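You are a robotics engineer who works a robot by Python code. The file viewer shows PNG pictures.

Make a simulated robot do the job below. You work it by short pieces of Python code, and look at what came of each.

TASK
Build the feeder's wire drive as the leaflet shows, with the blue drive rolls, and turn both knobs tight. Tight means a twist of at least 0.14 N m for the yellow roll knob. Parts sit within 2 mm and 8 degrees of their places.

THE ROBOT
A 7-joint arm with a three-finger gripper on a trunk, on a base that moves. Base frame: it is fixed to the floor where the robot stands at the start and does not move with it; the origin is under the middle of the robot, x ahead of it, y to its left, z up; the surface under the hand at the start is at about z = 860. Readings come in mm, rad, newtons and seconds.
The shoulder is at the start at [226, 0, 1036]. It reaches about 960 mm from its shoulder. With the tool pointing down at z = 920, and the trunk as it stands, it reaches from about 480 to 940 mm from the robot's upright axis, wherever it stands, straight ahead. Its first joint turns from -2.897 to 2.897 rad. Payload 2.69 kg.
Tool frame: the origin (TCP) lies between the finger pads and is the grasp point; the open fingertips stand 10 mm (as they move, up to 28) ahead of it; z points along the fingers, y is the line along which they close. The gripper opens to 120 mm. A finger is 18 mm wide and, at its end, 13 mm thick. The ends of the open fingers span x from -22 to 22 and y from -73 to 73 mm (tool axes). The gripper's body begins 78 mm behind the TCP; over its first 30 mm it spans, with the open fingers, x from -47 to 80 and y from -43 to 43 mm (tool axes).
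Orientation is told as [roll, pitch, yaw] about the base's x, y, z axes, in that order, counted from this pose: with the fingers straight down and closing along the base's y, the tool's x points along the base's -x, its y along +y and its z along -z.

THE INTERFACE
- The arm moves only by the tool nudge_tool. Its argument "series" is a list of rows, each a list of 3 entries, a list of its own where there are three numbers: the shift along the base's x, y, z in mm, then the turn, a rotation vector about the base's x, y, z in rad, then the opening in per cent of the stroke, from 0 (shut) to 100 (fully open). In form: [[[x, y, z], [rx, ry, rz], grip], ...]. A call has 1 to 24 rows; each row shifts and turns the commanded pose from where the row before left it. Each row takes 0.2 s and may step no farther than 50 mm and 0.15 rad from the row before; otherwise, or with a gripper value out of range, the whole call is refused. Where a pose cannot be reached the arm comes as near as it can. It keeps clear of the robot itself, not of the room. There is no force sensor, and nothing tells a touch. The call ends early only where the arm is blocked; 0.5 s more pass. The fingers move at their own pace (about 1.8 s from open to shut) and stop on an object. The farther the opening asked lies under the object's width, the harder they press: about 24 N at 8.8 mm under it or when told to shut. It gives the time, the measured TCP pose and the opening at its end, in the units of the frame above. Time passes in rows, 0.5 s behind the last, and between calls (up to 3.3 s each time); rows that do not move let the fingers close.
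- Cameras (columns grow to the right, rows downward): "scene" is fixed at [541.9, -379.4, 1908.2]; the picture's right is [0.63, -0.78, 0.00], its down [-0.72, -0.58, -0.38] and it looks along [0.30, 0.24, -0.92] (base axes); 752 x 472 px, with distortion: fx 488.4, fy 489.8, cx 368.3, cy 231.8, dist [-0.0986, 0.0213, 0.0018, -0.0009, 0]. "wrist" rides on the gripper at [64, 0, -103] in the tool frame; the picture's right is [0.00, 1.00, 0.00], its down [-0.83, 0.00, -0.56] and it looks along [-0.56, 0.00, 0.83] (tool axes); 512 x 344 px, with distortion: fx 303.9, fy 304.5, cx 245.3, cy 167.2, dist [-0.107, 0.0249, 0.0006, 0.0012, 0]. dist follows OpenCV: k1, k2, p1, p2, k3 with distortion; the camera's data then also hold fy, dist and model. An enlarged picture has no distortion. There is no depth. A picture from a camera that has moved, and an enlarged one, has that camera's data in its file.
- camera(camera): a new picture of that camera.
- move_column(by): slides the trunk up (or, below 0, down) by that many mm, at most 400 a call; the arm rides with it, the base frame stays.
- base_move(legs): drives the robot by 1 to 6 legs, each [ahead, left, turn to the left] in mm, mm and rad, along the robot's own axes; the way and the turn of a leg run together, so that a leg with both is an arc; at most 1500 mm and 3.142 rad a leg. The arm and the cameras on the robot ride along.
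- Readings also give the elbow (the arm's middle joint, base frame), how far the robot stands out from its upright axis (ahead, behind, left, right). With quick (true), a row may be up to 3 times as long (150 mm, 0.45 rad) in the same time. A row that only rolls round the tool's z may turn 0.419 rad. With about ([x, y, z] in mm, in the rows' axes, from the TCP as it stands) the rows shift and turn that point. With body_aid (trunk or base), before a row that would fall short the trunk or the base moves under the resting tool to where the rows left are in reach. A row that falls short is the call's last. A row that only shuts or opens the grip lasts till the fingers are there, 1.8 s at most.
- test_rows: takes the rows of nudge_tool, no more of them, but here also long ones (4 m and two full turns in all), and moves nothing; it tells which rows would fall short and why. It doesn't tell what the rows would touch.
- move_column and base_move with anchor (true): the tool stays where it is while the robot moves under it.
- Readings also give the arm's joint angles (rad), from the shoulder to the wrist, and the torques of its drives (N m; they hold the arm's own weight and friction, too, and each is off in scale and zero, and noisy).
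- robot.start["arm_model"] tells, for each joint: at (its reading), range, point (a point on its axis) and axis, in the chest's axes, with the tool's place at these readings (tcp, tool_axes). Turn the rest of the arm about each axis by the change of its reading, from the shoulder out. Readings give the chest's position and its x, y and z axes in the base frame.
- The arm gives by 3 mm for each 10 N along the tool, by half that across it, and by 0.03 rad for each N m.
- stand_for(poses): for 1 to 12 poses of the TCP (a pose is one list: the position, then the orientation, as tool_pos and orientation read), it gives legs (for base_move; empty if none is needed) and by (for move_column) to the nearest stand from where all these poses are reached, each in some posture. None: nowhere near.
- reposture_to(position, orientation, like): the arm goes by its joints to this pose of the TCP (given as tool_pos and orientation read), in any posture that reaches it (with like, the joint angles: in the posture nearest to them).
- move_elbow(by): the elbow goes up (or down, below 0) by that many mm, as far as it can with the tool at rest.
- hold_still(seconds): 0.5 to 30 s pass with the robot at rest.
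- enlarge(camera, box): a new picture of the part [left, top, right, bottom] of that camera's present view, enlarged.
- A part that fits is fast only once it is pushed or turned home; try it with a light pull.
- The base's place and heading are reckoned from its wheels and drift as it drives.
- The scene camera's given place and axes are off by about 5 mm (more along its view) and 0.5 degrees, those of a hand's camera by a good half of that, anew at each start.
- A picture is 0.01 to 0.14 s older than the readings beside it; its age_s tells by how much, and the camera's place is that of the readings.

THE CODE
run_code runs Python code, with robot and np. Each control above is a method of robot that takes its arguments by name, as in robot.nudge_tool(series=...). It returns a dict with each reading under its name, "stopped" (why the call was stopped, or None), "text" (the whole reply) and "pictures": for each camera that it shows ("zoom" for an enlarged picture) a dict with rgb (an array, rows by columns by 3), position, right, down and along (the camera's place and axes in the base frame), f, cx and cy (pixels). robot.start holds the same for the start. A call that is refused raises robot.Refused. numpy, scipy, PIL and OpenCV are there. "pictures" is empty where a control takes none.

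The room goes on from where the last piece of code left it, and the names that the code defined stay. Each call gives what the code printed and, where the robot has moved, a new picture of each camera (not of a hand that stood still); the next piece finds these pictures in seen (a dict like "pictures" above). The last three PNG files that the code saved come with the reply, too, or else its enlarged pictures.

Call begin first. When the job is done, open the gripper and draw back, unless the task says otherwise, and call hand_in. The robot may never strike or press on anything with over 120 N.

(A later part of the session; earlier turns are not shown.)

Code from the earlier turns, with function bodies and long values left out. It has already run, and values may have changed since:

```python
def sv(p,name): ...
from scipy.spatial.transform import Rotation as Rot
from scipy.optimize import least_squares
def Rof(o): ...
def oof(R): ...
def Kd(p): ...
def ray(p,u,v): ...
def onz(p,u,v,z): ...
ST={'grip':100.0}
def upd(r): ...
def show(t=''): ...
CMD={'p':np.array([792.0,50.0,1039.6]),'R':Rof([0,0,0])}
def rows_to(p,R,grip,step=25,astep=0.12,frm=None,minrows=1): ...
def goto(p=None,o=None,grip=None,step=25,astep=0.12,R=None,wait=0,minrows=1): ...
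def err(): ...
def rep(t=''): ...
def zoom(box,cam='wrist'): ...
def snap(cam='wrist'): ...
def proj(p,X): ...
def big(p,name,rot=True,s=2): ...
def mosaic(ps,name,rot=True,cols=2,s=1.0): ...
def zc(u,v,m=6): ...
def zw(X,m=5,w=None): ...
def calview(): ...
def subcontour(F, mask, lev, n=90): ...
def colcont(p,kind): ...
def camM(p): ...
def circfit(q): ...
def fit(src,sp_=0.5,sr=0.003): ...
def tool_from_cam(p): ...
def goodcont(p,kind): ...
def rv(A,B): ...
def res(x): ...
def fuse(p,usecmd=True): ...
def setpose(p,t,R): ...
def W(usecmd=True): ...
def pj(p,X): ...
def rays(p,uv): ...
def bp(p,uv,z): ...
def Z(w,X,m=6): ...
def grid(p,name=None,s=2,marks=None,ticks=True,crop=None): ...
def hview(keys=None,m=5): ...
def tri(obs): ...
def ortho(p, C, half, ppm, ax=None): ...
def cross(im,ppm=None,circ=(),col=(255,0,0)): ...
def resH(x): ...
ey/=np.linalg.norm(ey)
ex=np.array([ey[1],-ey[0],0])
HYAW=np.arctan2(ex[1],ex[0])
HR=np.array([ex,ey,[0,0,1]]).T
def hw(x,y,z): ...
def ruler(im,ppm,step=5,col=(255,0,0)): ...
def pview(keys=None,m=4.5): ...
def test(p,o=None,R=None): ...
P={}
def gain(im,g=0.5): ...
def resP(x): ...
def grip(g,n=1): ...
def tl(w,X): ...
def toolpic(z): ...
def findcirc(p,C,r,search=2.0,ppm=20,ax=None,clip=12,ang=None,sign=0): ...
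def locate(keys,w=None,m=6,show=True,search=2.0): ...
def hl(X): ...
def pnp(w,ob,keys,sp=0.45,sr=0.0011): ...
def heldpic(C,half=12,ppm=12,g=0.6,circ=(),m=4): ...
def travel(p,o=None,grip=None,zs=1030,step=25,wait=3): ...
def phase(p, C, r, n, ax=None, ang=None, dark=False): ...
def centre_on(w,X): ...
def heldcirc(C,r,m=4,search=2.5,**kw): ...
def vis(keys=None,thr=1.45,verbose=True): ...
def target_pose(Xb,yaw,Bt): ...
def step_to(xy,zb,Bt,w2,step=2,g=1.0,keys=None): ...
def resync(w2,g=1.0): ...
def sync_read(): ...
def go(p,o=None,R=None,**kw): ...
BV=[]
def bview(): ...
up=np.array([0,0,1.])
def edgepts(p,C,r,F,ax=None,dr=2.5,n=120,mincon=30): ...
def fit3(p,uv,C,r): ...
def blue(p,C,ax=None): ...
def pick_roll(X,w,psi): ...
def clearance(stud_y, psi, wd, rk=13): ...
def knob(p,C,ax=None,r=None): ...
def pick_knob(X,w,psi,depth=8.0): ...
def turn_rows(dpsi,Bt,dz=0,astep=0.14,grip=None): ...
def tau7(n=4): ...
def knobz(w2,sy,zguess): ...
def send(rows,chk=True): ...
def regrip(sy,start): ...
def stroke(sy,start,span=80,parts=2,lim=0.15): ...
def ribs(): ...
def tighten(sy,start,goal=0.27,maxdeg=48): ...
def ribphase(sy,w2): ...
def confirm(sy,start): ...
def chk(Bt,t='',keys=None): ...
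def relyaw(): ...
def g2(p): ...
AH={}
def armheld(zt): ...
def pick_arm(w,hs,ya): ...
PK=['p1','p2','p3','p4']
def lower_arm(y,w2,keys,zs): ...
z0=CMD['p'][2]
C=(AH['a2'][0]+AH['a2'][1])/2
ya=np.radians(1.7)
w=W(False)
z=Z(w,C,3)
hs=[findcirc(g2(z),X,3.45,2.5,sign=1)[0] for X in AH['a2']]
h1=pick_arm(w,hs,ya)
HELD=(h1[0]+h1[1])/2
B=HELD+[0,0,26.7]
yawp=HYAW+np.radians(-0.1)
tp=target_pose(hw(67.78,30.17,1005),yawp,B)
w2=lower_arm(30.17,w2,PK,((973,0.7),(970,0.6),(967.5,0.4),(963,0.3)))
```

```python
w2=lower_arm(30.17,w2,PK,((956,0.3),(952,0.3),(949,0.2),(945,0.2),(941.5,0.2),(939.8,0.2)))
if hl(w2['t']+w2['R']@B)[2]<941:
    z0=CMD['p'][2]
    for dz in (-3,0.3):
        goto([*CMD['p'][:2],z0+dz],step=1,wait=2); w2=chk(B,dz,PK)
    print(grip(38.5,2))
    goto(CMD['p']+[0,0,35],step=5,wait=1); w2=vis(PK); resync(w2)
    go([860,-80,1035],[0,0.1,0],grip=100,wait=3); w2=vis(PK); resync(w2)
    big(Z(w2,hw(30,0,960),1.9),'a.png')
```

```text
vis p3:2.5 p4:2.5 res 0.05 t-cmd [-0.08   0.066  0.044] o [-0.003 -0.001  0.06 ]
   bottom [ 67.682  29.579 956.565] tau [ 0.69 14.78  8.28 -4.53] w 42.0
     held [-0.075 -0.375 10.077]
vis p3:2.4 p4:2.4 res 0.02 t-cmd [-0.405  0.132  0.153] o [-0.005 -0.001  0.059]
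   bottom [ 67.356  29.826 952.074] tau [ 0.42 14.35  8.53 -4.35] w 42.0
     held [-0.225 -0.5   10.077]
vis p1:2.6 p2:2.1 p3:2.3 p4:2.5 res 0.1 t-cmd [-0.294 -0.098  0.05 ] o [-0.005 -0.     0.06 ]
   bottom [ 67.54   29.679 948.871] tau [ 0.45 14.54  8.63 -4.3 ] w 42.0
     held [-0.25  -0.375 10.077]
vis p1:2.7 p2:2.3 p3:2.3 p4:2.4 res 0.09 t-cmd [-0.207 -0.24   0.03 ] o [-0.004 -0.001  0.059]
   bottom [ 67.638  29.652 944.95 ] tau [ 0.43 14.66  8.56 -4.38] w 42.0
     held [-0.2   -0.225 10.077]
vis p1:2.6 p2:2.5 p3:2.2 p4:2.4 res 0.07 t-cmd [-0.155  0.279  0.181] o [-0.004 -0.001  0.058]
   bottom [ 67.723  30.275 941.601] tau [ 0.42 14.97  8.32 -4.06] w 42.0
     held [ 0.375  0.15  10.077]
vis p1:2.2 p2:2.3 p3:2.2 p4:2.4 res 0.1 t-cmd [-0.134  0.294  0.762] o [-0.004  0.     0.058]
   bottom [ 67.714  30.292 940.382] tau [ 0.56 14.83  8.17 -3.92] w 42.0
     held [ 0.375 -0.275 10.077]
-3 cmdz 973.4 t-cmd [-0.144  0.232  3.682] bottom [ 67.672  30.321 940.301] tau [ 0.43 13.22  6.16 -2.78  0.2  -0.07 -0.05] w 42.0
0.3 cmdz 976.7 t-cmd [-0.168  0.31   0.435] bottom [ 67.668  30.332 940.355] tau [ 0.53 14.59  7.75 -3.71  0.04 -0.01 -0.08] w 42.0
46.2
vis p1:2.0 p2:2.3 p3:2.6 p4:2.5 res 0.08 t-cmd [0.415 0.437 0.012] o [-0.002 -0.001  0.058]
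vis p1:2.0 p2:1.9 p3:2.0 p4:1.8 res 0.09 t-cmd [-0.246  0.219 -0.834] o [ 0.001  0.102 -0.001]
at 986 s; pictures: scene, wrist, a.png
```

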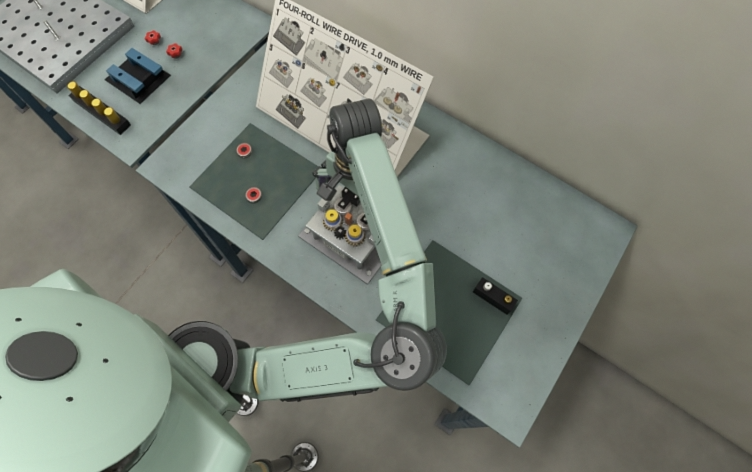

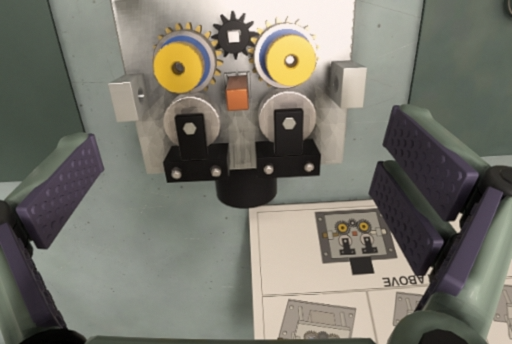

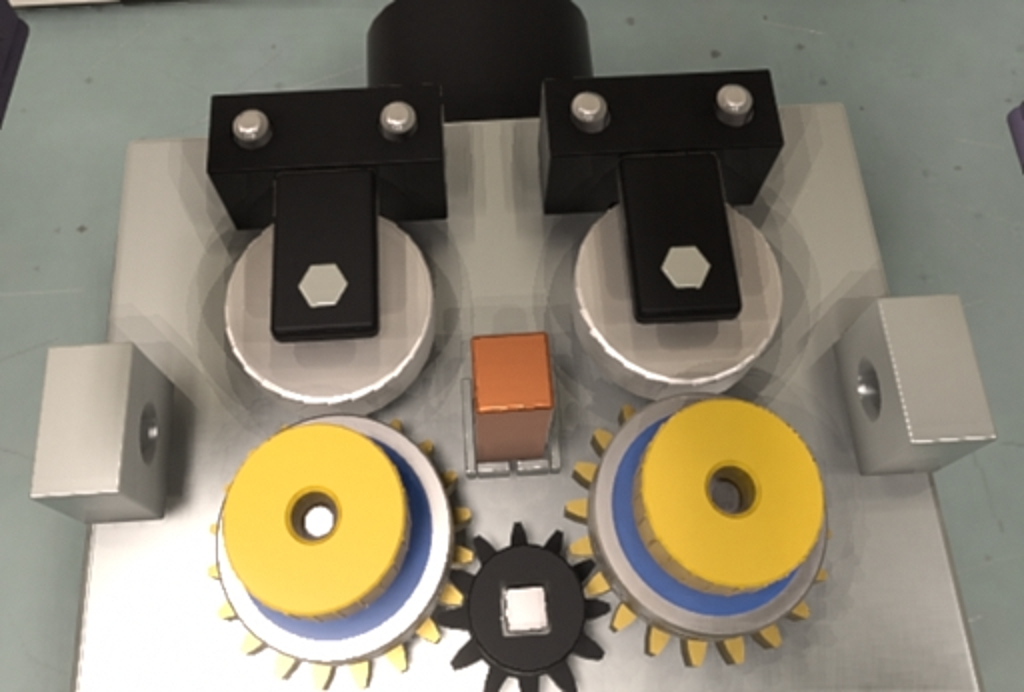

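```python
AM=robot.start['arm_model']; Q0=np.array(AM['at']); QR=np.array(AM['range']); AP=np.array(AM['point']); AA=np.array(AM['axis']); AA/=np.linalg.norm(AA,axis=1)[:,None]
def fk(q,chest=None):
    c=np.array(ST['r']['chest position']) if chest is None else np.array(chest)
    R=np.eye(3); t=np.zeros(3); pts=[]; axs=[]
    for i in range(7):
        pts.append(R@AP[i]+t+c); axs.append(R@AA[i])
        Ri=Rot.from_rotvec(AA[i]*(q[i]-Q0[i])).as_matrix(); t=t+R@(AP[i]-Ri@AP[i]); R=R@Ri
    return R@np.array(AM['tcp'])+t+c, R@np.array(AM['tool_axes']).T, np.array(pts), np.array(axs)
f=fk(ST['q']); print(f[0],ST['p'],oof(f[1]))
RR=np.array([up,ex,ey]).T; RL=np.array([up,-ex,-ey]).T
print(oof(RR),oof(RL))
def iks(p,R,chest=None,n=60,seed=0):
    rng=np.random.default_rng(seed); out=[]
    for k in range(n):
        q0=rng.uniform(QR[:,0]+.2,QR[:,1]-.2); q0[1]=rng.uniform(1.2,2.1); q0[0]=rng.uniform(-1.8,1.8)
        def r(q):
            a,A,_,_=fk(q,chest); return np.r_[(a-p)/100,rv(A,R)]
        s=least_squares(r,q0,bounds=(QR[:,0]+.03,QR[:,1]-.03),max_nfev=80)
        if s.cost<1e-6: out.append(s.x)
    return out
SOL={}
for nm,p,R in (('R',hw(18.4,-125,953.3),RR),('L',hw(18.4,125,953.3),RL)):
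    o=iks(p,R); o.sort(key=lambda q:-fk(q)[2][3][2]); SOL[nm]=o; print(nm,len(o))
    for q in o[:14]: print(q.round(2),'elbow',fk(q)[2][3].round(),'margin',np.minimum(q-QR[:,0],QR[:,1]-q).min().round(2))
    print(test(p,R=R))
```

```text
[ 859.496  -81.133 1035.018] [ 859.5  -80.  1034.5] [ 0.001  0.102 -0.002]
solution.py:74: UserWarning: Gimbal lock detected. Setting third angle to zero since it is not possible to uniquely determine all angles.
[1.509 1.571 0.   ] [-1.633  1.571  0.   ]
R 26
[ 1.51  1.34 -1.57  1.65 -0.23  1.49 -1.55] elbow [ 510. -459.  954.] margin 0.52
[ 1.5   1.26 -1.5   1.65  2.83 -1.51  1.67] elbow [ 510. -452.  929.] margin 0.04
[ 1.5   1.22 -1.47  1.65  2.8  -1.52  1.7 ] elbow [ 511. -449.  919.] margin 0.07
[ 1.5   1.2  -1.44  1.65  2.78 -1.53  1.72] elbow [ 512. -446.  913.] margin 0.09
[ 1.49  1.16 -1.4   1.65  2.74 -1.55  1.76] elbow [ 513. -441.  900.] margin 0.13
[ 1.49  1.15 -1.39  1.65  2.73 -1.55  1.76] elbow [ 514. -440.  898.] margin 0.13
[-1.66 -1.12  1.78  1.65  2.7  -1.56  1.79] elbow [ 515. -435.  888.] margin 0.03
[-1.67 -1.09  1.81  1.65  2.67 -1.58  1.82] elbow [ 517. -430.  879.] margin 0.06
[-1.67 -1.09  1.81  1.65  2.67 -1.58  1.82] elbow [ 517. -430.  879.] margin 0.06
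[ 1.45  1.02 -1.25  1.65 -0.54  1.61 -1.25] elbow [ 523. -418.  859.] margin 0.39
[-1.7  -1.    1.91  1.65  2.59 -1.62  1.9 ] elbow [ 524. -415.  854.] margin 0.15
[ 1.4   0.91 -1.11  1.65  2.5  -1.68  1.99] elbow [ 534. -396.  829.] margin 0.33
[ 1.07  0.65 -0.55  1.65  2.24 -1.92  2.24] elbow [ 586. -315.  770.] margin 0.09
[ 1.04  0.65 -0.52  1.65  2.22 -1.93  2.25] elbow [ 589. -311.  769.] margin 0.07
every row is in reach
L 29
[-1.24  2.11  2.53  1.62 -0.63  1.7   2.4 ] elbow [ 577.  187. 1199.] margin 0.03
[-1.47  1.9   2.15  1.62  2.78 -1.56 -1.  ] elbow [ 518.  230. 1136.] margin 0.09
[-1.47  1.89  2.14  1.62  2.79 -1.55 -1.02] elbow [ 516.  231. 1133.] margin 0.07
[-1.5   1.86  2.09  1.62  2.83 -1.54 -1.05] elbow [ 509.  235. 1122.] margin 0.04
[-1.59  1.65  1.86  1.62 -0.09  1.49  1.87] elbow [ 481.  248. 1056.] margin 0.51
[-1.61  1.55  1.77  1.62  0.01  1.49  1.77] elbow [ 473.  249. 1025.] margin 0.52
[-1.63  1.45  1.67  1.62  0.12  1.5   1.66] elbow [468. 246. 990.] margin 0.51
[-1.63  1.28  1.51  1.62  0.29  1.53  1.5 ] elbow [467. 235. 938.] margin 0.48
[-1.61  1.14  1.37  1.62  0.43  1.58  1.37] elbow [474. 219. 894.] margin 0.43
[ 1.57 -1.02 -1.9   1.62  0.54  1.64  1.26] elbow [485. 202. 861.] margin 0.13
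[ 1.57 -1.02 -1.91  1.63 -2.6  -1.64 -1.89] elbow [485. 201. 860.] margin 0.13
[ 1.59 -0.98 -1.96  1.63 -2.56 -1.66 -1.92] elbow [490. 194. 849.] margin 0.17
[-1.51  0.91  1.09  1.62  0.64  1.71  1.16] elbow [500. 181. 830.] margin 0.3
[ 1.73 -0.79 -2.25  1.62  0.76  1.8   1.05] elbow [523. 153. 802.] margin 0.21
would fall short: row 1 (row 1: joint 2, 6 at its end (1 is at the shoulder); short by 101.0 mm and 1.449 rad; another posture of the arm reaches the last pose; with body_aid the robot looks for a place from which the rows are in reach)
at 986 s; pictures: scene, wrist
```

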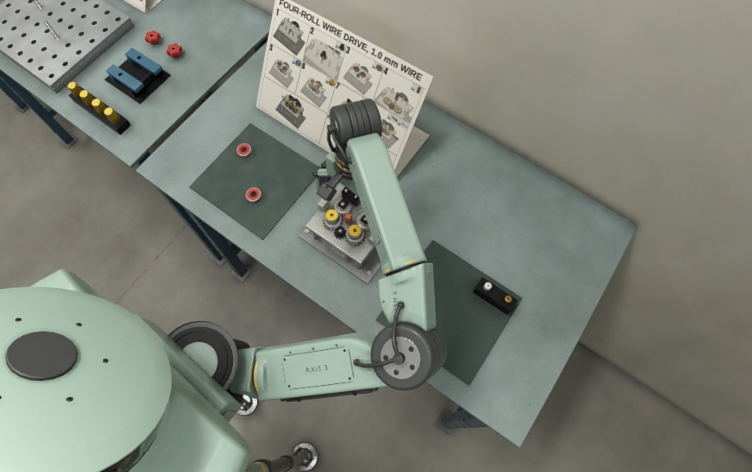

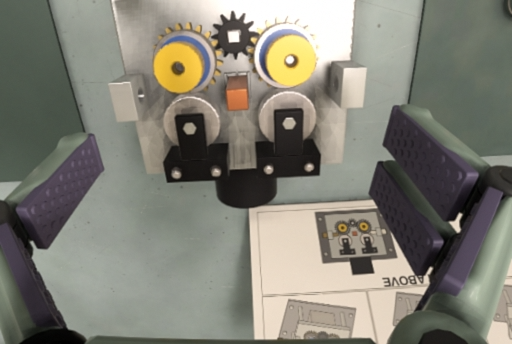

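```python
import warnings; warnings.filterwarnings('ignore')
go([880,-250,1035],[0,0,-0.2],grip=24)
travel([*P['brass'][:2],960],[0,0,-0.3],grip=24,zs=1030); rep(); print(ST['q'])
w=W(False); resync(w); z=Z(w,P['brass']+[0,0,-5],5)
X,sc=findcirc(z,P['brass'],1.75,3,sign=1); print(X,sc,tl(w,X))
ya=-0.3; cx_=np.array([np.cos(ya),np.sin(ya),0]); cy_=np.array([-np.sin(ya),np.cos(ya),0])
mosaic([z['rgb'],ruler(cross(ortho(z,X,11,15,(cx_,cy_)),15,[1.75,7.5]),15),gain(ruler(ortho(z,X-7.5*cx_+[0,0,-7],11,15,(up,cy_)),15),0.6)],'a.png',rot=False,cols=3)
```

```text
cmd [ 937.367 -447.006  959.974] [-0.   0.  -0.3] err [-0.767 -0.994  0.926] [-0.001 -0.004  0.004] w 28.4 tau [ 0.43 20.32  8.56 -1.71  0.16  0.07 -0.06] elb [582.2, -439.7, 1108.9]
[ 1.285  1.759 -1.381  1.328 -1.429  1.794 -2.77 ]
[ 936.711 -447.355  913.976] 2.8027573844861373 [ 0.183 -0.353 47.03 ]
at 991 s; pictures: scene, wrist, a.png
```

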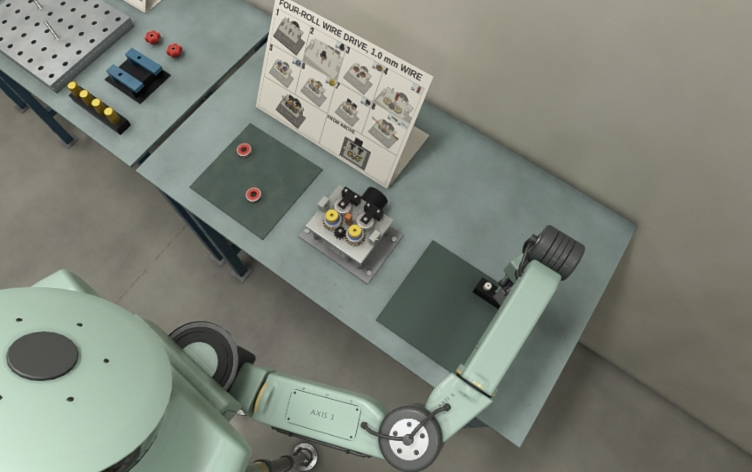

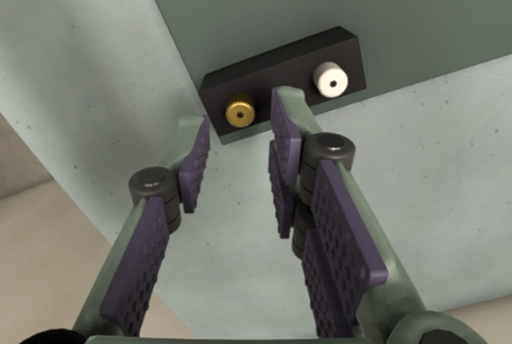

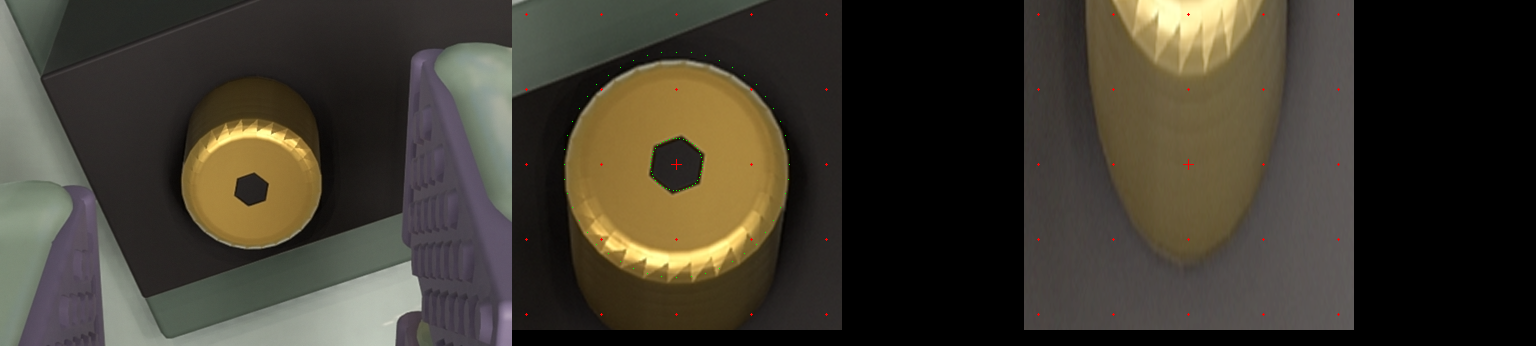

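```python
def pick_guide(w,X,key):
    t=tl(w,X)
    go(CMD['p']+centre_on(w,X)+[0,0,16.7-t[2]+16],step=5,wait=2)
    w=W(False); z=Z(w,X,5); X,sc=findcirc(z,X,1.75,2.5,sign=1); print(tl(w,X),sc)
    go(CMD['p']+centre_on(w,X)*0.8+[0,0,-16],step=4,wait=2); rep()
    w=W(); zt=tl(w,X)[2]; h0,sc,zp0=heldcirc([0,0,zt],1.75,4,sign=1); print(h0,sc)
    print(grip(0,4)); rep()
    goto(CMD['p']+[0,0,4],step=1,wait=1); rep()
    goto(CMD['p']+[0,0,16],step=3,wait=1); rep()
    goto(CMD['p']+[0,0,30],step=5,wait=1); rep()
    h1,sc,zp=heldcirc([0,0,zt],1.75,4,sign=1); print(h1,sc)
    w_=setpose(snap(),np.zeros(3),np.eye(3)); zs=Z(w_,h1+[0,0,25],4)
    mosaic([zs['rgb'],ruler(ortho(zs,h1+[0,0,28],26,8,(np.array([0,0,-1.]),np.array([0,1.,0]))),8)],'a.png',rot=False)
    return h1,zs
HELD,zs=pick_guide(w,X,'brass')
```

```text
[-0.803  0.518 32.826] 2.691611623472465
 cmd [ 937.216 -447.151  930.706] [-0.    -0.001 -0.296] err [ 0.484  0.051 -0.206] [-0.001 -0.003 -0.   ] w 28.4 tau [ 0.43 19.86  8.36 -1.19  0.07 -0.03  0.  ] elb [581.2, -441.9, 1095.4]
[ 0.5    0.05  16.621] 2.7235517112545313
14.1
 cmd [ 937.216 -447.151  930.706] [-0.    -0.001 -0.296] err [ 0.484 -0.049 -0.406] [-0.001 -0.003 -0.   ] w 14.1 tau [ 0.62 20.48  8.69 -1.46  0.13  0.02 -0.05] elb [581.2, -441.9, 1095.4]
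 cmd [ 937.216 -447.151  934.706] [-0.    -0.001 -0.296] err [ 0.784 -0.749 -0.406] [-0.001 -0.003 -0.   ] w 14.1 tau [ 0.31 20.81  8.6  -1.84  0.18  0.07 -0.05] elb [581.1, -443.0, 1094.4]
 cmd [ 937.216 -447.151  950.706] [-0.    -0.001 -0.296] err [-1.016 -0.849  0.094] [ 0.    -0.003 -0.   ] w 14.1 tau [ 0.13 20.81  8.4  -2.14  0.14  0.1  -0.09] elb [585.7, -441.9, 1108.0]
 cmd [ 937.216 -447.151  980.706] [-0.    -0.001 -0.296] err [ 1.484 -0.549 -0.606] [-0.001 -0.003 -0.   ] w 14.1 tau [ 0.01 20.88  8.37 -1.9   0.19  0.12 -0.1 ] elb [587.9, -434.9, 1121.5]
[ 0.4    0.3   16.621] 2.718032572013139
at 999 s; pictures: scene, wrist, a.png
```

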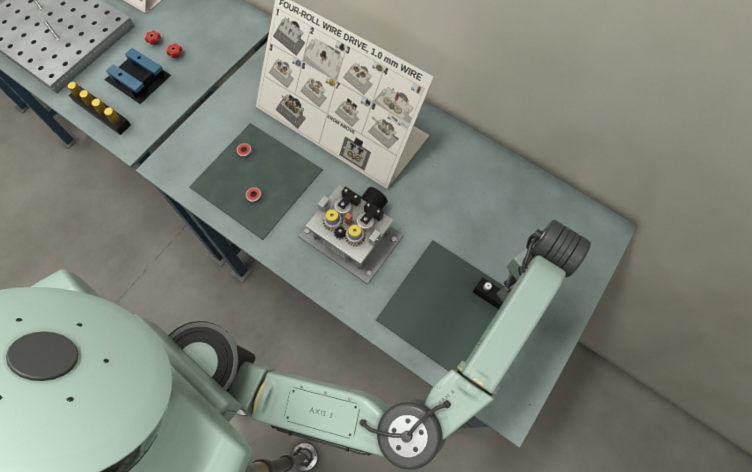

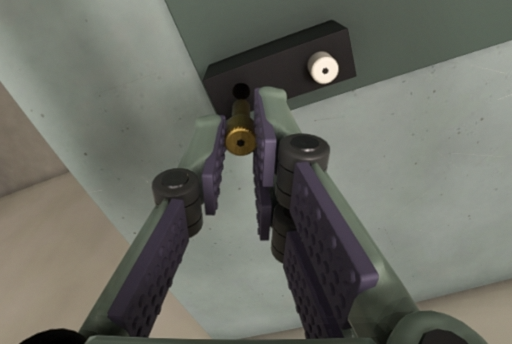

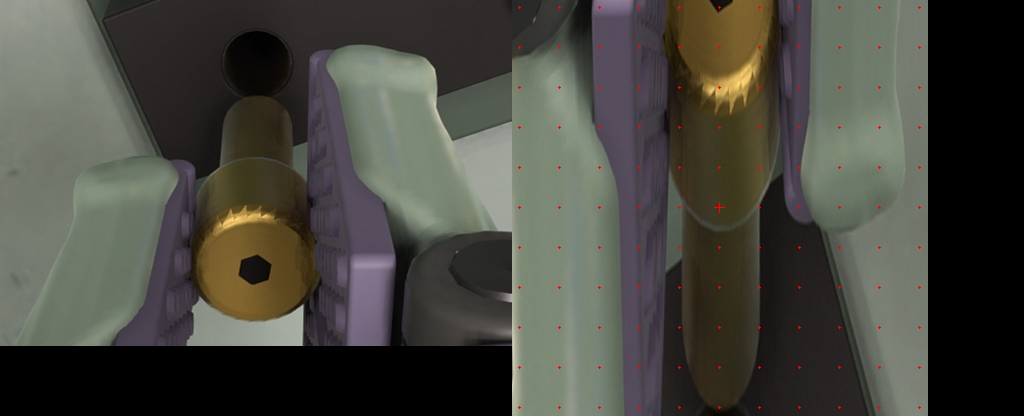

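```python
TIPG=HELD+[0,-0.1,46.4]
go([*CMD['p'][:2],1050],step=15)
go(hw(18.4,-170,1060),[0,0,HYAW-np.pi/2],step=20); rep(); print(ST['q'])
print(test(hw(18.4,-170,1040),R=RR))
go(hw(18.4,-170,1040),R=RR,astep=0.08,wait=2); rep(); print(ST['q'])
```

```text
cmd [ 859.416 -251.951 1060.006] [ 0.     0.    -1.509] err [-1.216 -1.249 -1.706] [0.003 0.005 0.004] w 14.1 tau [-0.06 13.76  7.15 -5.    0.19  0.08 -0.1 ] elb [552.2, -416.2, 1203.5]
[ 1.363  2.023 -1.223  1.798 -1.037  1.777 -1.066]
every row is in reach
 cmd [ 859.416 -251.951 1040.006] [-2.51   1.57   2.264] err [ 0.384 -1.549 -0.906] [ 0.003  0.003 -0.   ] w 14.1 tau [ 0.56 17.37  7.92  2.83  1.94 -0.64 -0.07] elb [535.6, -445.8, 924.6]
[ 1.428  1.22  -1.178  1.541 -0.353  1.655 -1.21 ]
at 1008 s; pictures: scene, wrist
```

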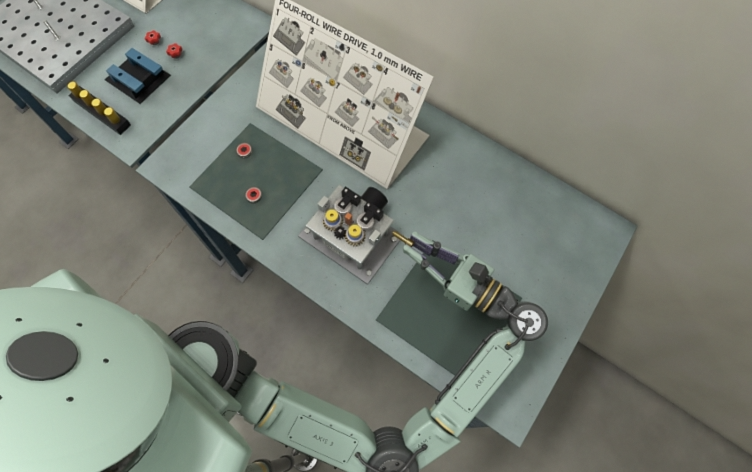

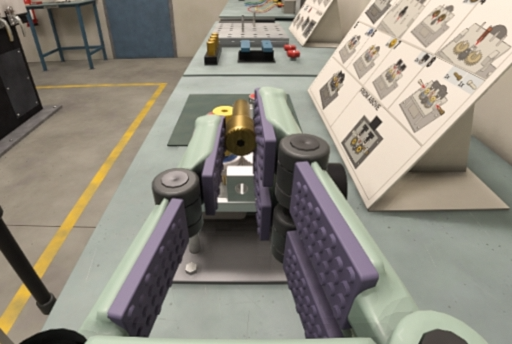

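```python
r=upd(robot.move_elbow(by=200)); print(r['text']); rep()
go(hw(18.4,-170,1010),step=15,wait=2); rep(); print(ST['q'])
z=zoom([390,200,570,400],'scene'); sv(z,'a.png')
```

```text
time: 1009.6
tool_pos: [859.9, -253.1, 1039.0]
orientation: [0.48, 1.566, -1.027]
width: 14.1
joint angles: [1.464, 1.826, -1.834, 1.541, 0.255, 1.625, -1.819]
joint torques: [-0.01, 17.02, 8.69, -3.07, 1.88, 0.52, -0.08]
elbow: [524.5, -456.0, 1118.0]
trunk travel left (down, up): [-614.0, -1.0]
robot x, y, heading: [229.7, -110.6, -0.002]
stands out: [695.0, 306.0, 306.0, 436.0]
chest position: [352.6, -111.2, 1037.6]
chest axes: [[1.0, -0.0001, -0.0002], [0.0001, 1.0, 0.0], [0.0002, 0.0, 1.0]]
 cmd [ 859.416 -251.951 1040.006] [-2.51   1.57   2.264] err [ 0.484 -1.149 -1.006] [-0.004 -0.003  0.002] w 14.1 tau [-0.01 17.02  8.69 -3.07  1.88  0.52 -0.08] elb [524.5, -456.0, 1118.0]
 cmd [ 859.416 -251.951 1010.006] [-2.51   1.57   2.264] err [-0.616 -0.249 -1.406] [-0.004 -0.002  0.004] w 14.1 tau [ 0.4  17.46  8.22 -2.31  1.82  0.44 -0.07] elb [525.2, -458.7, 1102.0]
[ 1.456  1.784 -1.868  1.538  0.216  1.618 -1.855]
at 1011 s; pictures: scene, wrist, a.png
```

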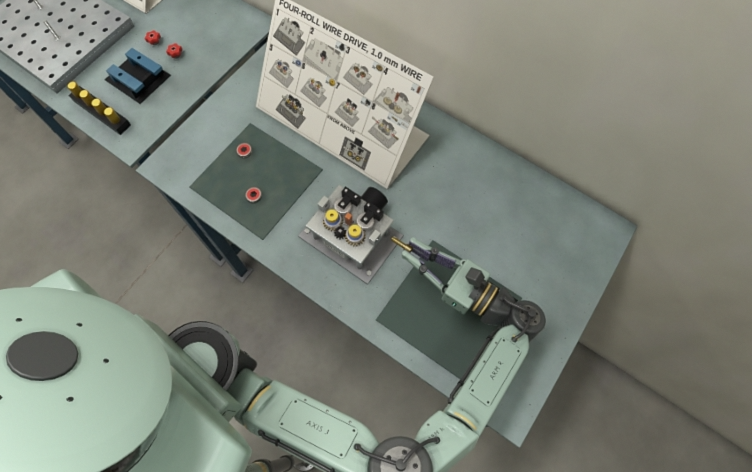

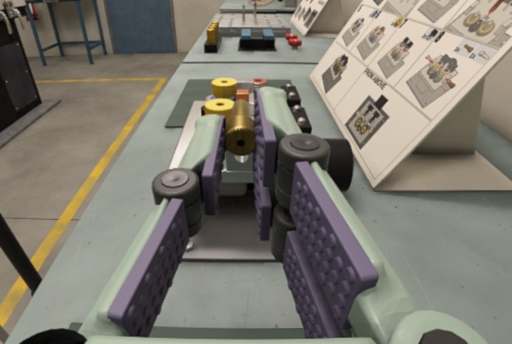

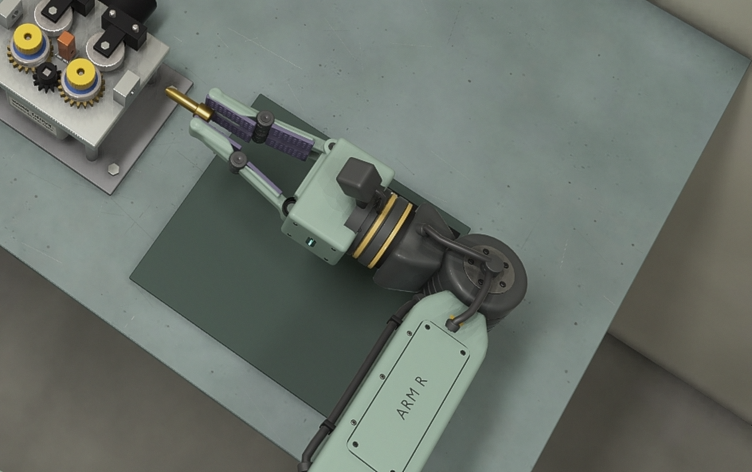

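```python
VR=(up,-ex); VL=(up,ex)
HR0=hw(18.4,-74.7,953.5)
obs=[]; ims=[]
for p in (hw(18.4,-170,975),hw(18.4,-170,953.8)):
    go(p,R=RR,step=8,wait=3); rep()
    w=W(False); z=Z(w,HR0,6); X,sc=findcirc(z,HR0,5.25,2.5,ax=VR); print(hl(X),sc); obs.append((z,pj(z,X)[0])); ims.append(ruler(cross(ortho(z,X,15,12,VR),12,[5.25]),12))
z=BV[1]['Ro']; X,sc=findcirc(z,HR0,5.25,2.5,ax=VR); print(hl(X),sc); obs.append((z,pj(z,X)[0])); ims.append(ruler(cross(ortho(z,X,15,12,VR),12,[5.25]),12))
X,e=tri(obs); print(hl(X),e)
mosaic(ims,'a.png',rot=False,cols=3)
```

```text
cmd [ 859.416 -251.951  975.006] [-2.51   1.57   2.264] err [ 2.384  0.251 -0.406] [-0.003 -0.002  0.002] w 14.1 tau [ 0.68 18.43  8.9  -2.09  1.93  0.56 -0.07] elb [530.0, -457.2, 1083.0]
[ 20.9  -74.7  955.95] 0.5295436426669721
 cmd [ 859.416 -251.951  953.806] [-2.51   1.57   2.264] err [-0.116 -1.049 -0.606] [-0.002 -0.001  0.002] w 14.1 tau [ 0.78 18.84  8.77 -1.55  1.88  0.61 -0.07] elb [535.1, -461.3, 1070.9]
[ 18.45 -74.7  954.25] 1.910936920845412
[ 18.8 -74.7 953.4] 1.037031733258077
[ 19.256 -74.96  954.967] [1.927 1.001 0.937]
at 1014 s; pictures: scene, wrist, a.png
```

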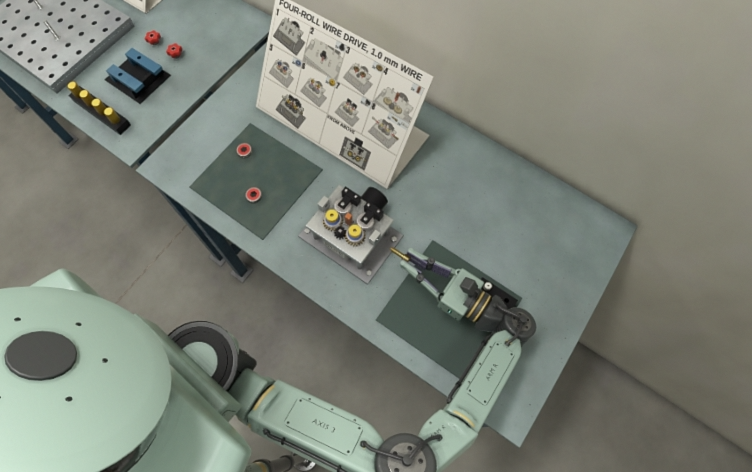

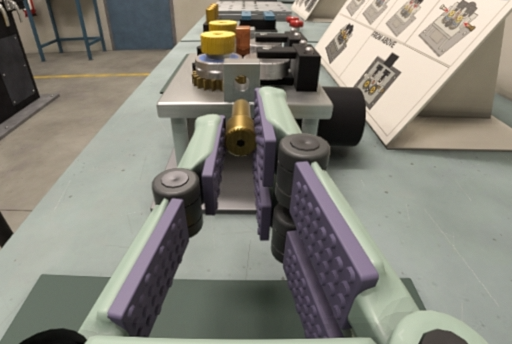

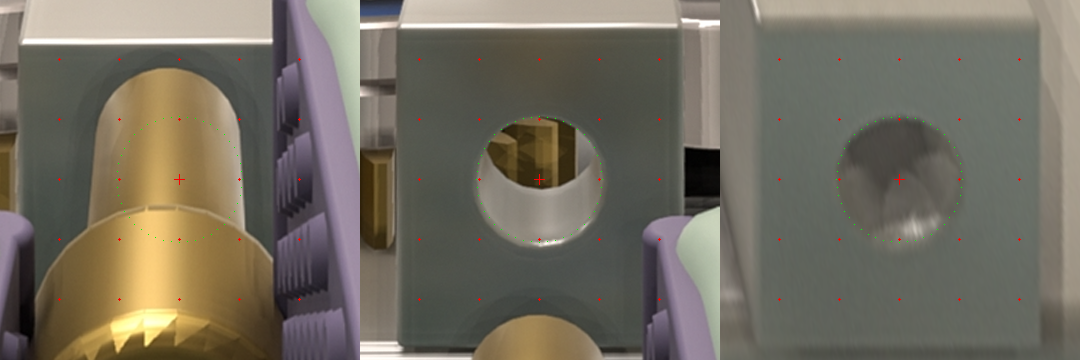

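```python
HOLE={'R':hw(18.45,-74.7,953.6),'L':hw(18.3,74.7,953.5)}; VAX={'R':VR,'L':VL}; RT={'R':RR,'L':RL}
def vish(side,ang=None,verbose=True):
    w=W(False); C=HOLE[side]; z=Z(w,C,6)
    X,sc=findcirc(z,C,5.4,2.5,ax=VAX[side],ang=ang); uv=pj(z,X)[0]
    def f(n):
        q=setpose(dict(z),w['t']+n[:3],Rot.from_rotvec(n[3:]).as_matrix()@w['R']); r=rays(q,uv)[0]
        Y=q['o']+r*((C-q['o'])@ey)/(r@ey); d=hl(Y)-hl(C)
        return np.r_[n[:3]/0.45,n[3:]/0.0011,d[[0,2]]/0.1]
    s=least_squares(f,np.zeros(6),x_scale=[1,1,1,.003,.003,.003])
    w2=setpose(dict(w),w['t']+s.x[:3],Rot.from_rotvec(s.x[3:]).as_matrix()@w['R'])
    im=ruler(cross(ortho(z,X,15,9,VAX[side]),9,[5.4]),9)
    if verbose: print('hole',(hl(X)-hl(C)).round(2),round(sc,2),'tip',hl(w2['t']+w2['R']@TIPG),'rot',rv(w2['R'],RT[side])*1000,'t-cmd',w2['t']-CMD['p'],'tau',ST['tau'][:6])
    return w2,im,sc
w_=setpose(snap(),np.zeros(3),np.eye(3)); zs2=Z(w_,HELD+[0,0,25],4)
ims=[]
w2,im,sc=vish('R'); resync(w2); ims.append(im)
UP=np.linspace(np.pi*1.05,np.pi*1.95,36)
def adv(side,ytip,w2,g=0.8,step=3,ang=UP):
    C=hl(HOLE[side]); d=hw(C[0],ytip,C[2])-(w2['t']+w2['R']@TIPG); d=HR@((HR.T@d)*[g,1,g])
    goto(CMD['p']+d,step=step,wait=2); return vish(side,ang)
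for yt in (-92,-84,-79):
    w2,im,sc=adv('R',yt,w2); ims.append(im)
mosaic([zs['rgb'][60:330,130:400],zs2['rgb'][60:330,130:400]]+ims,'a.png',rot=False,cols=6)
```

```text
hole [-0.05  0.    0.4 ] 2.12 tip [  18.656 -108.047  952.894] rot [-1.124 -1.168  2.152] t-cmd [ 0.245 -1.005 -1.236] tau [ 0.78 18.84  8.77 -1.55  1.88  0.61]
hole [0.15 0.   0.25] 2.28 tip [ 18.504 -91.789 954.654] rot [-2.925 -1.306  3.548] t-cmd [0.124 0.222 1.273] tau [ 0.4  17.67  8.29 -1.83  1.93  0.67]
hole [-0.55  0.    0.55] 2.37 tip [ 18.632 -83.747 953.599] rot [-2.423 -1.405  5.093] t-cmd [0.349 0.462 0.987] tau [ 0.31 17.54  8.39 -1.48  1.96  0.62]
hole [-0.2  0.   0.9] 2.44 tip [ 18.254 -79.841 953.513] rot [-1.966 -0.824  3.548] t-cmd [ 0.031 -0.369  0.871] tau [ 0.69 17.85  8.47 -1.94  1.86  0.63]
at 1018 s; pictures: scene, wrist, a.png
```

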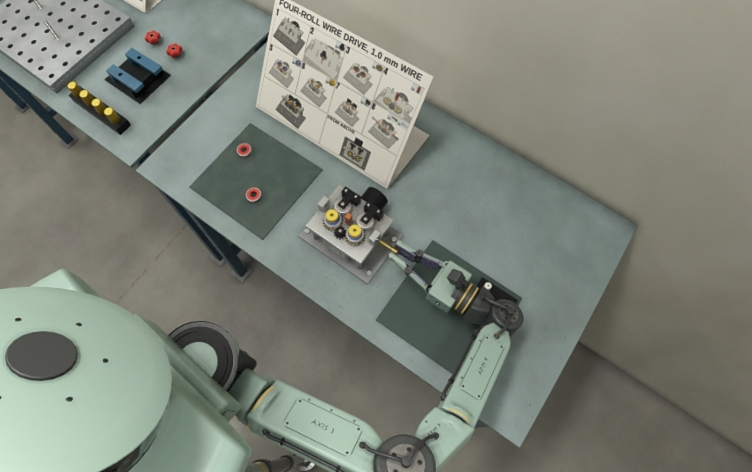

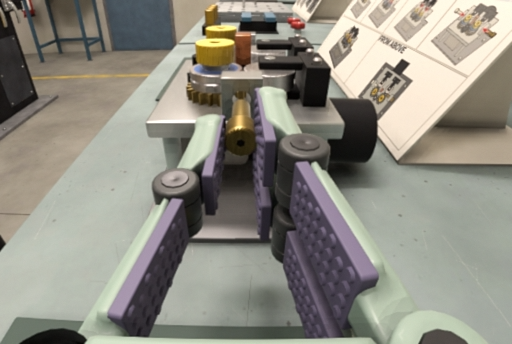

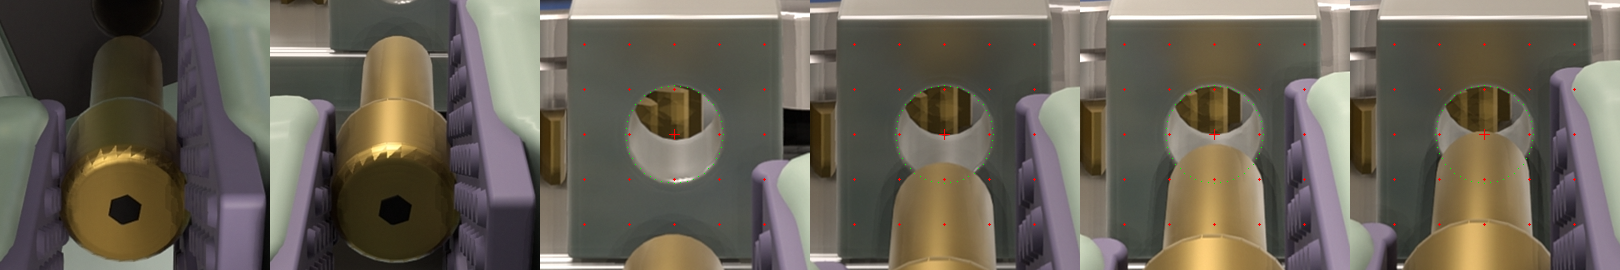

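```python
def push(side,dy,step=1.5,n=3):
    s_=1 if side=='R' else -1
    goto(CMD['p']+s_*dy*ey,step=step,wait=2)
    w=W(False); ts=[ST['tau']]
    for i in range(n-1): upd(robot.hold_still(seconds=0.5)); ts.append(ST['tau'])
    t=np.mean(ts,0); h,sc,zp=heldcirc(HELD,1.75,4,sign=1)
    print('tip',hl(w['t']+w['R']@TIPG),'lag',(HR.T@(w['t']-CMD['p'])).round(1),'tau',t[:6].round(2),'held',h[:2].round(2),'w',ST['w'])
    return w,t,Z(w,HOLE[side],5)['rgb'][40:320,110:400]
resync(w2); ims=[]; t0=None
goto(CMD['p']+0.15*ex)
for dy in (4,4,4,4,5,5,5):
    w,t,im=push('R',dy); ims.append(im)
    if t0 is None: t0=t
    if abs(t[0]-t0[0])>2.0: print('resist'); break
mosaic(ims[-5:],'a.png',rot=False,cols=5)
```

```text
tip [ 18.248 -74.646 953.502] lag [-0.1  1.2 -0. ] tau [ 0.48 17.28  8.5  -1.6   1.93  0.61] held [0.3 0.3] w 14.1
tip [ 18.526 -70.376 953.456] lag [ 0.   1.5 -0.1] tau [ 0.47 17.17  8.59 -1.46  1.9   0.62] held [0.3 0.3] w 14.1
tip [ 19.368 -66.193 953.976] lag [1.  1.6 0.4] tau [ 0.22 17.02  8.8  -1.71  1.92  0.31] held [0.3 0.3] w 14.1
tip [ 18.956 -63.51  953.039] lag [ 0.5  0.3 -0.5] tau [ 0.46 16.95  8.61 -1.5   1.94  0.39] held [0.3  0.35] w 14.1
tip [ 18.63  -58.363 953.073] lag [ 0.2  0.5 -0.5] tau [ 0.34 17.05  8.83 -1.45  2.04  0.33] held [0.25 0.35] w 14.1
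tip [ 18.197 -53.295 953.333] lag [-0.3  0.5 -0.2] tau [ 0.31 16.5   8.54 -1.59  1.99  0.33] held [0.25 0.35] w 14.1
tip [ 18.305 -48.137 953.566] lag [-0.2  0.7  0. ] tau [ 0.34 16.55  8.74 -1.51  1.96  0.33] held [0.25 0.35] w 14.1
at 1034 s; pictures: scene, wrist, a.png
```

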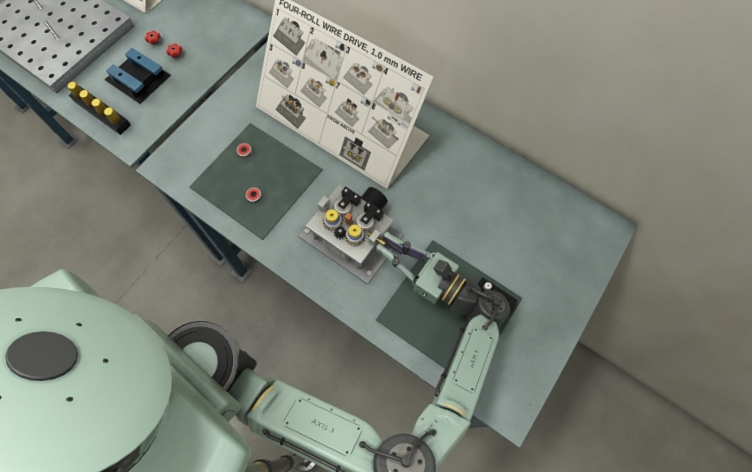

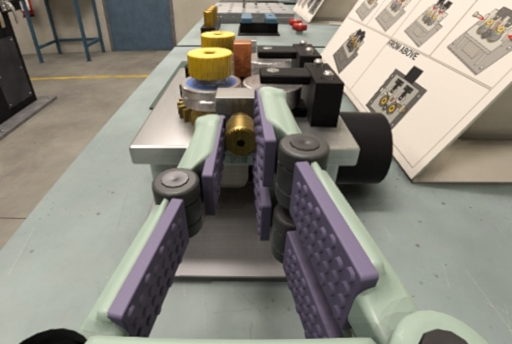

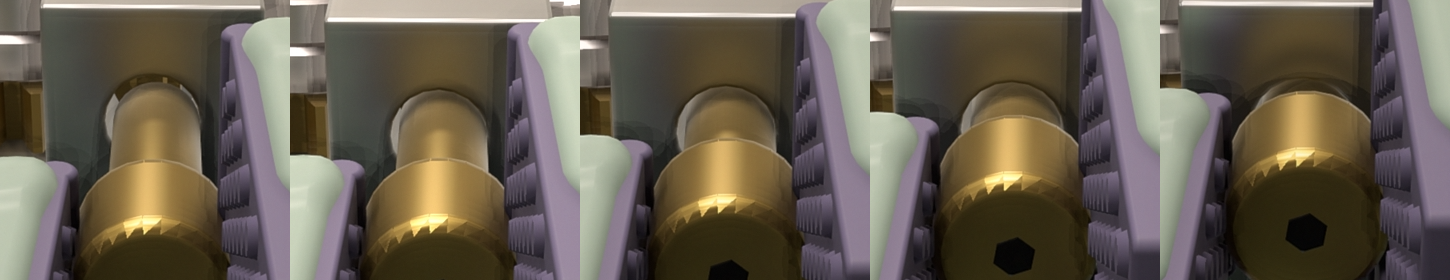

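```python
goto(CMD['p']-0.4*ex); ims=[]
for dy in (2,2,2,1.5,1.5,1.5,1.5):
    w,t,im=push('R',dy,step=1); ims.append(im)
    if abs(t[0]-t0[0])>4.0: print('resist'); break
mosaic(ims[-5:],'a.png',rot=False,cols=5)
```

```text
tip [ 19.219 -46.491 953.464] lag [ 1.   0.3 -0. ] tau [ 0.48 16.68  8.44 -1.47  1.91  0.48] held [0.25 0.35] w 14.1
tip [ 17.847 -44.079 954.132] lag [-0.3  0.7  0.6] tau [ 0.44 16.44  8.71 -1.39  1.91  0.6 ] held [0.25 0.35] w 14.1
tip [ 19.024 -42.129 953.397] lag [ 0.9  0.6 -0. ] tau [ 0.28 16.56  8.82 -1.37  1.96  0.4 ] held [0.25 0.35] w 14.1
tip [ 19.129 -41.696 953.967] lag [ 0.9 -0.4  0.5] tau [-0.77 16.03  8.54 -0.56  1.85  0.26] held [0.25 0.35] w 14.1
tip [ 19.154 -41.714 953.942] lag [ 0.9 -2.   0.4] tau [-1.97 15.94  8.96  0.02  2.03  0.12] held [0.25 0.35] w 14.1
tip [ 19.086 -41.677 953.754] lag [ 0.5 -3.4  0.2] tau [-2.89 15.7   8.86  1.99  1.7   0.69] held [0.25 0.35] w 14.1
tip [ 18.964 -41.618 953.723] lag [ 0.5 -4.9  0.1] tau [-3.93 15.32  9.07  2.72  1.75  0.38] held [0.25 0.35] w 14.1
resist
at 1047 s; pictures: scene, wrist, a.png
```

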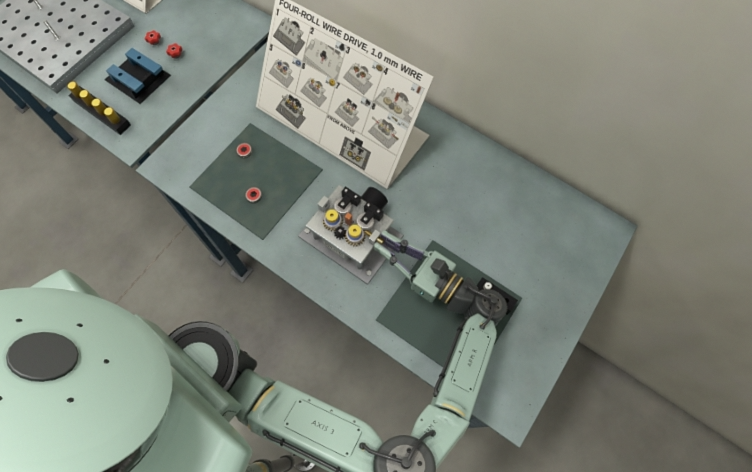

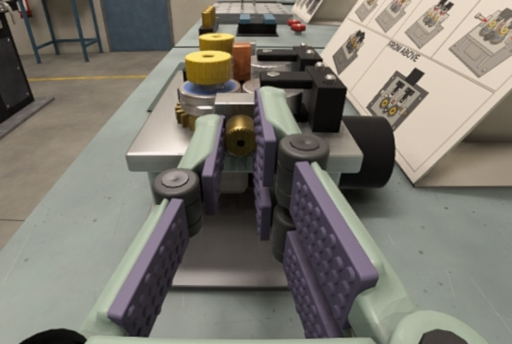

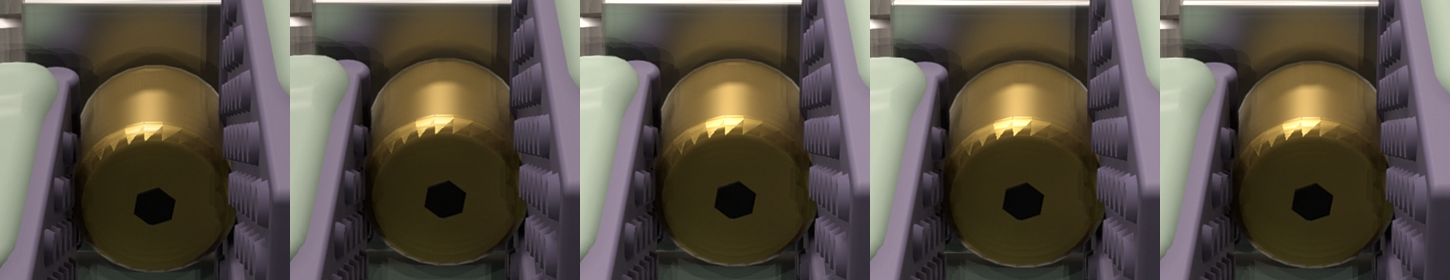

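```python
ims=[]
for dy in (-5.2,-1.2,-1.2):
    w,t,im=push('R',dy,step=1); ims.append(im)
mosaic(ims[-5:],'a.png',rot=False,cols=3)
```

```text
tip [ 18.506 -41.201 954.366] lag [0.3 0.8 0.8] tau [-0.46 16.19  8.97 -0.48  1.91  0.33] held [0.2  0.35] w 14.1
tip [ 18.459 -41.22  954.33 ] lag [0.2 1.9 0.8] tau [ 0.37 16.36  8.52 -1.23  1.86  0.59] held [0.2  0.35] w 14.1
tip [ 18.579 -43.153 954.753] lag [0.3 1.2 1.2] tau [ 0.32 16.53  8.68 -1.39  1.89  0.65] held [0.2  0.35] w 14.1
at 1054 s; pictures: scene, wrist, a.png
```

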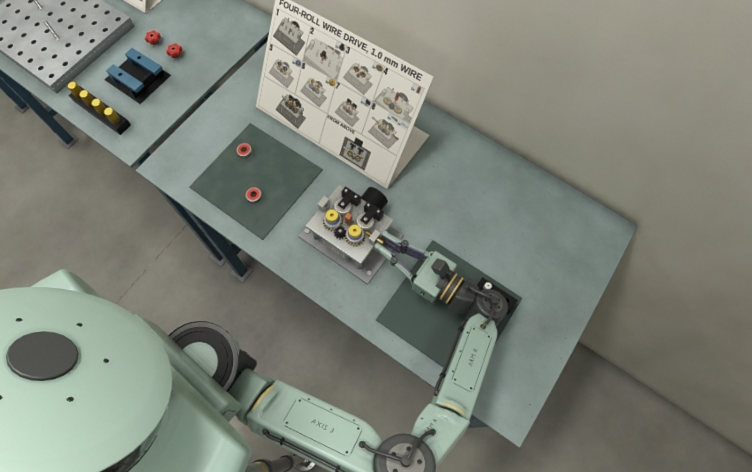

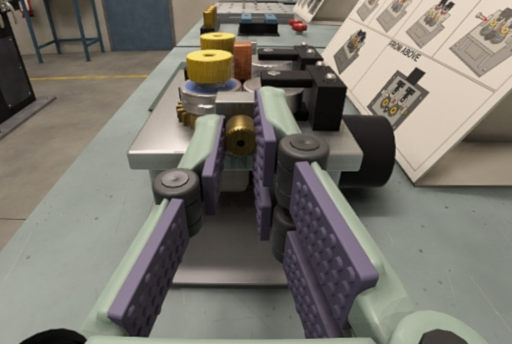

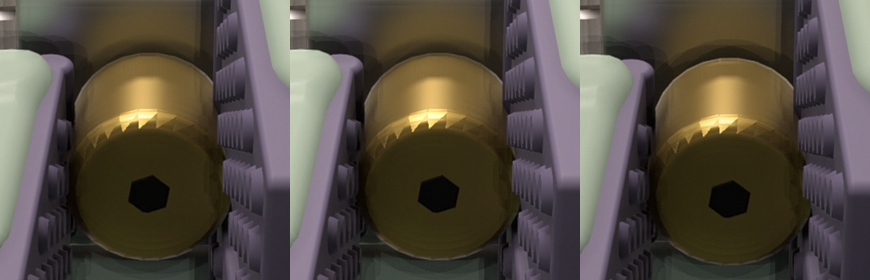

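```python
ims=[]
for dy in (2.5,2):
    w,t,im=push('R',dy,step=1); ims.append(im)
goto(CMD['p']-1.2*ey,wait=1)
print(grip(21,2))
goto(CMD['p']-25*ey,step=4,wait=2); rep()
w=W(False); z=Z(w,hw(18.45,-80,953.6),5); ims.append(z['rgb'][40:320,110:400])
goto(CMD['p']+[0,0,60],step=10,wait=2); rep()
z=zoom([350,215,400,255],'scene'); sv(z,'b.png')
mosaic(ims,'a.png',rot=False,cols=3)
```

```text
tip [ 18.433 -41.997 953.5  ] lag [ 0.2 -0.1 -0. ] tau [ 0.27 16.52  8.6  -1.36  1.89  0.59] held [0.2  0.35] w 14.1
tip [ 18.648 -42.036 953.734] lag [ 0.2 -2.2  0.1] tau [-1.16 15.94  8.67  0.3   1.73  0.65] held [0.2  0.35] w 14.1
24.7
 cmd [ 856.792 -211.126  953.24 ] [ 0.434  1.57  -1.071] err [-0.492  1.726 -0.74 ] [-0.001 -0.002  0.002] w 24.7 tau [ 0.74 16.56  8.88 -1.82  1.77  0.63  0.  ] elb [531.6, -459.9, 1077.6]
 cmd [ 856.792 -211.126 1013.24 ] [ 0.434  1.57  -1.071] err [ 0.308  0.626 -0.54 ] [-0.002 -0.001 -0.001] w 24.7 tau [ 0.14 16.15  8.72 -2.08  1.89  0.51 -0.16] elb [525.0, -458.3, 1112.2]
at 1063 s; pictures: scene, wrist, b.png, a.png
```

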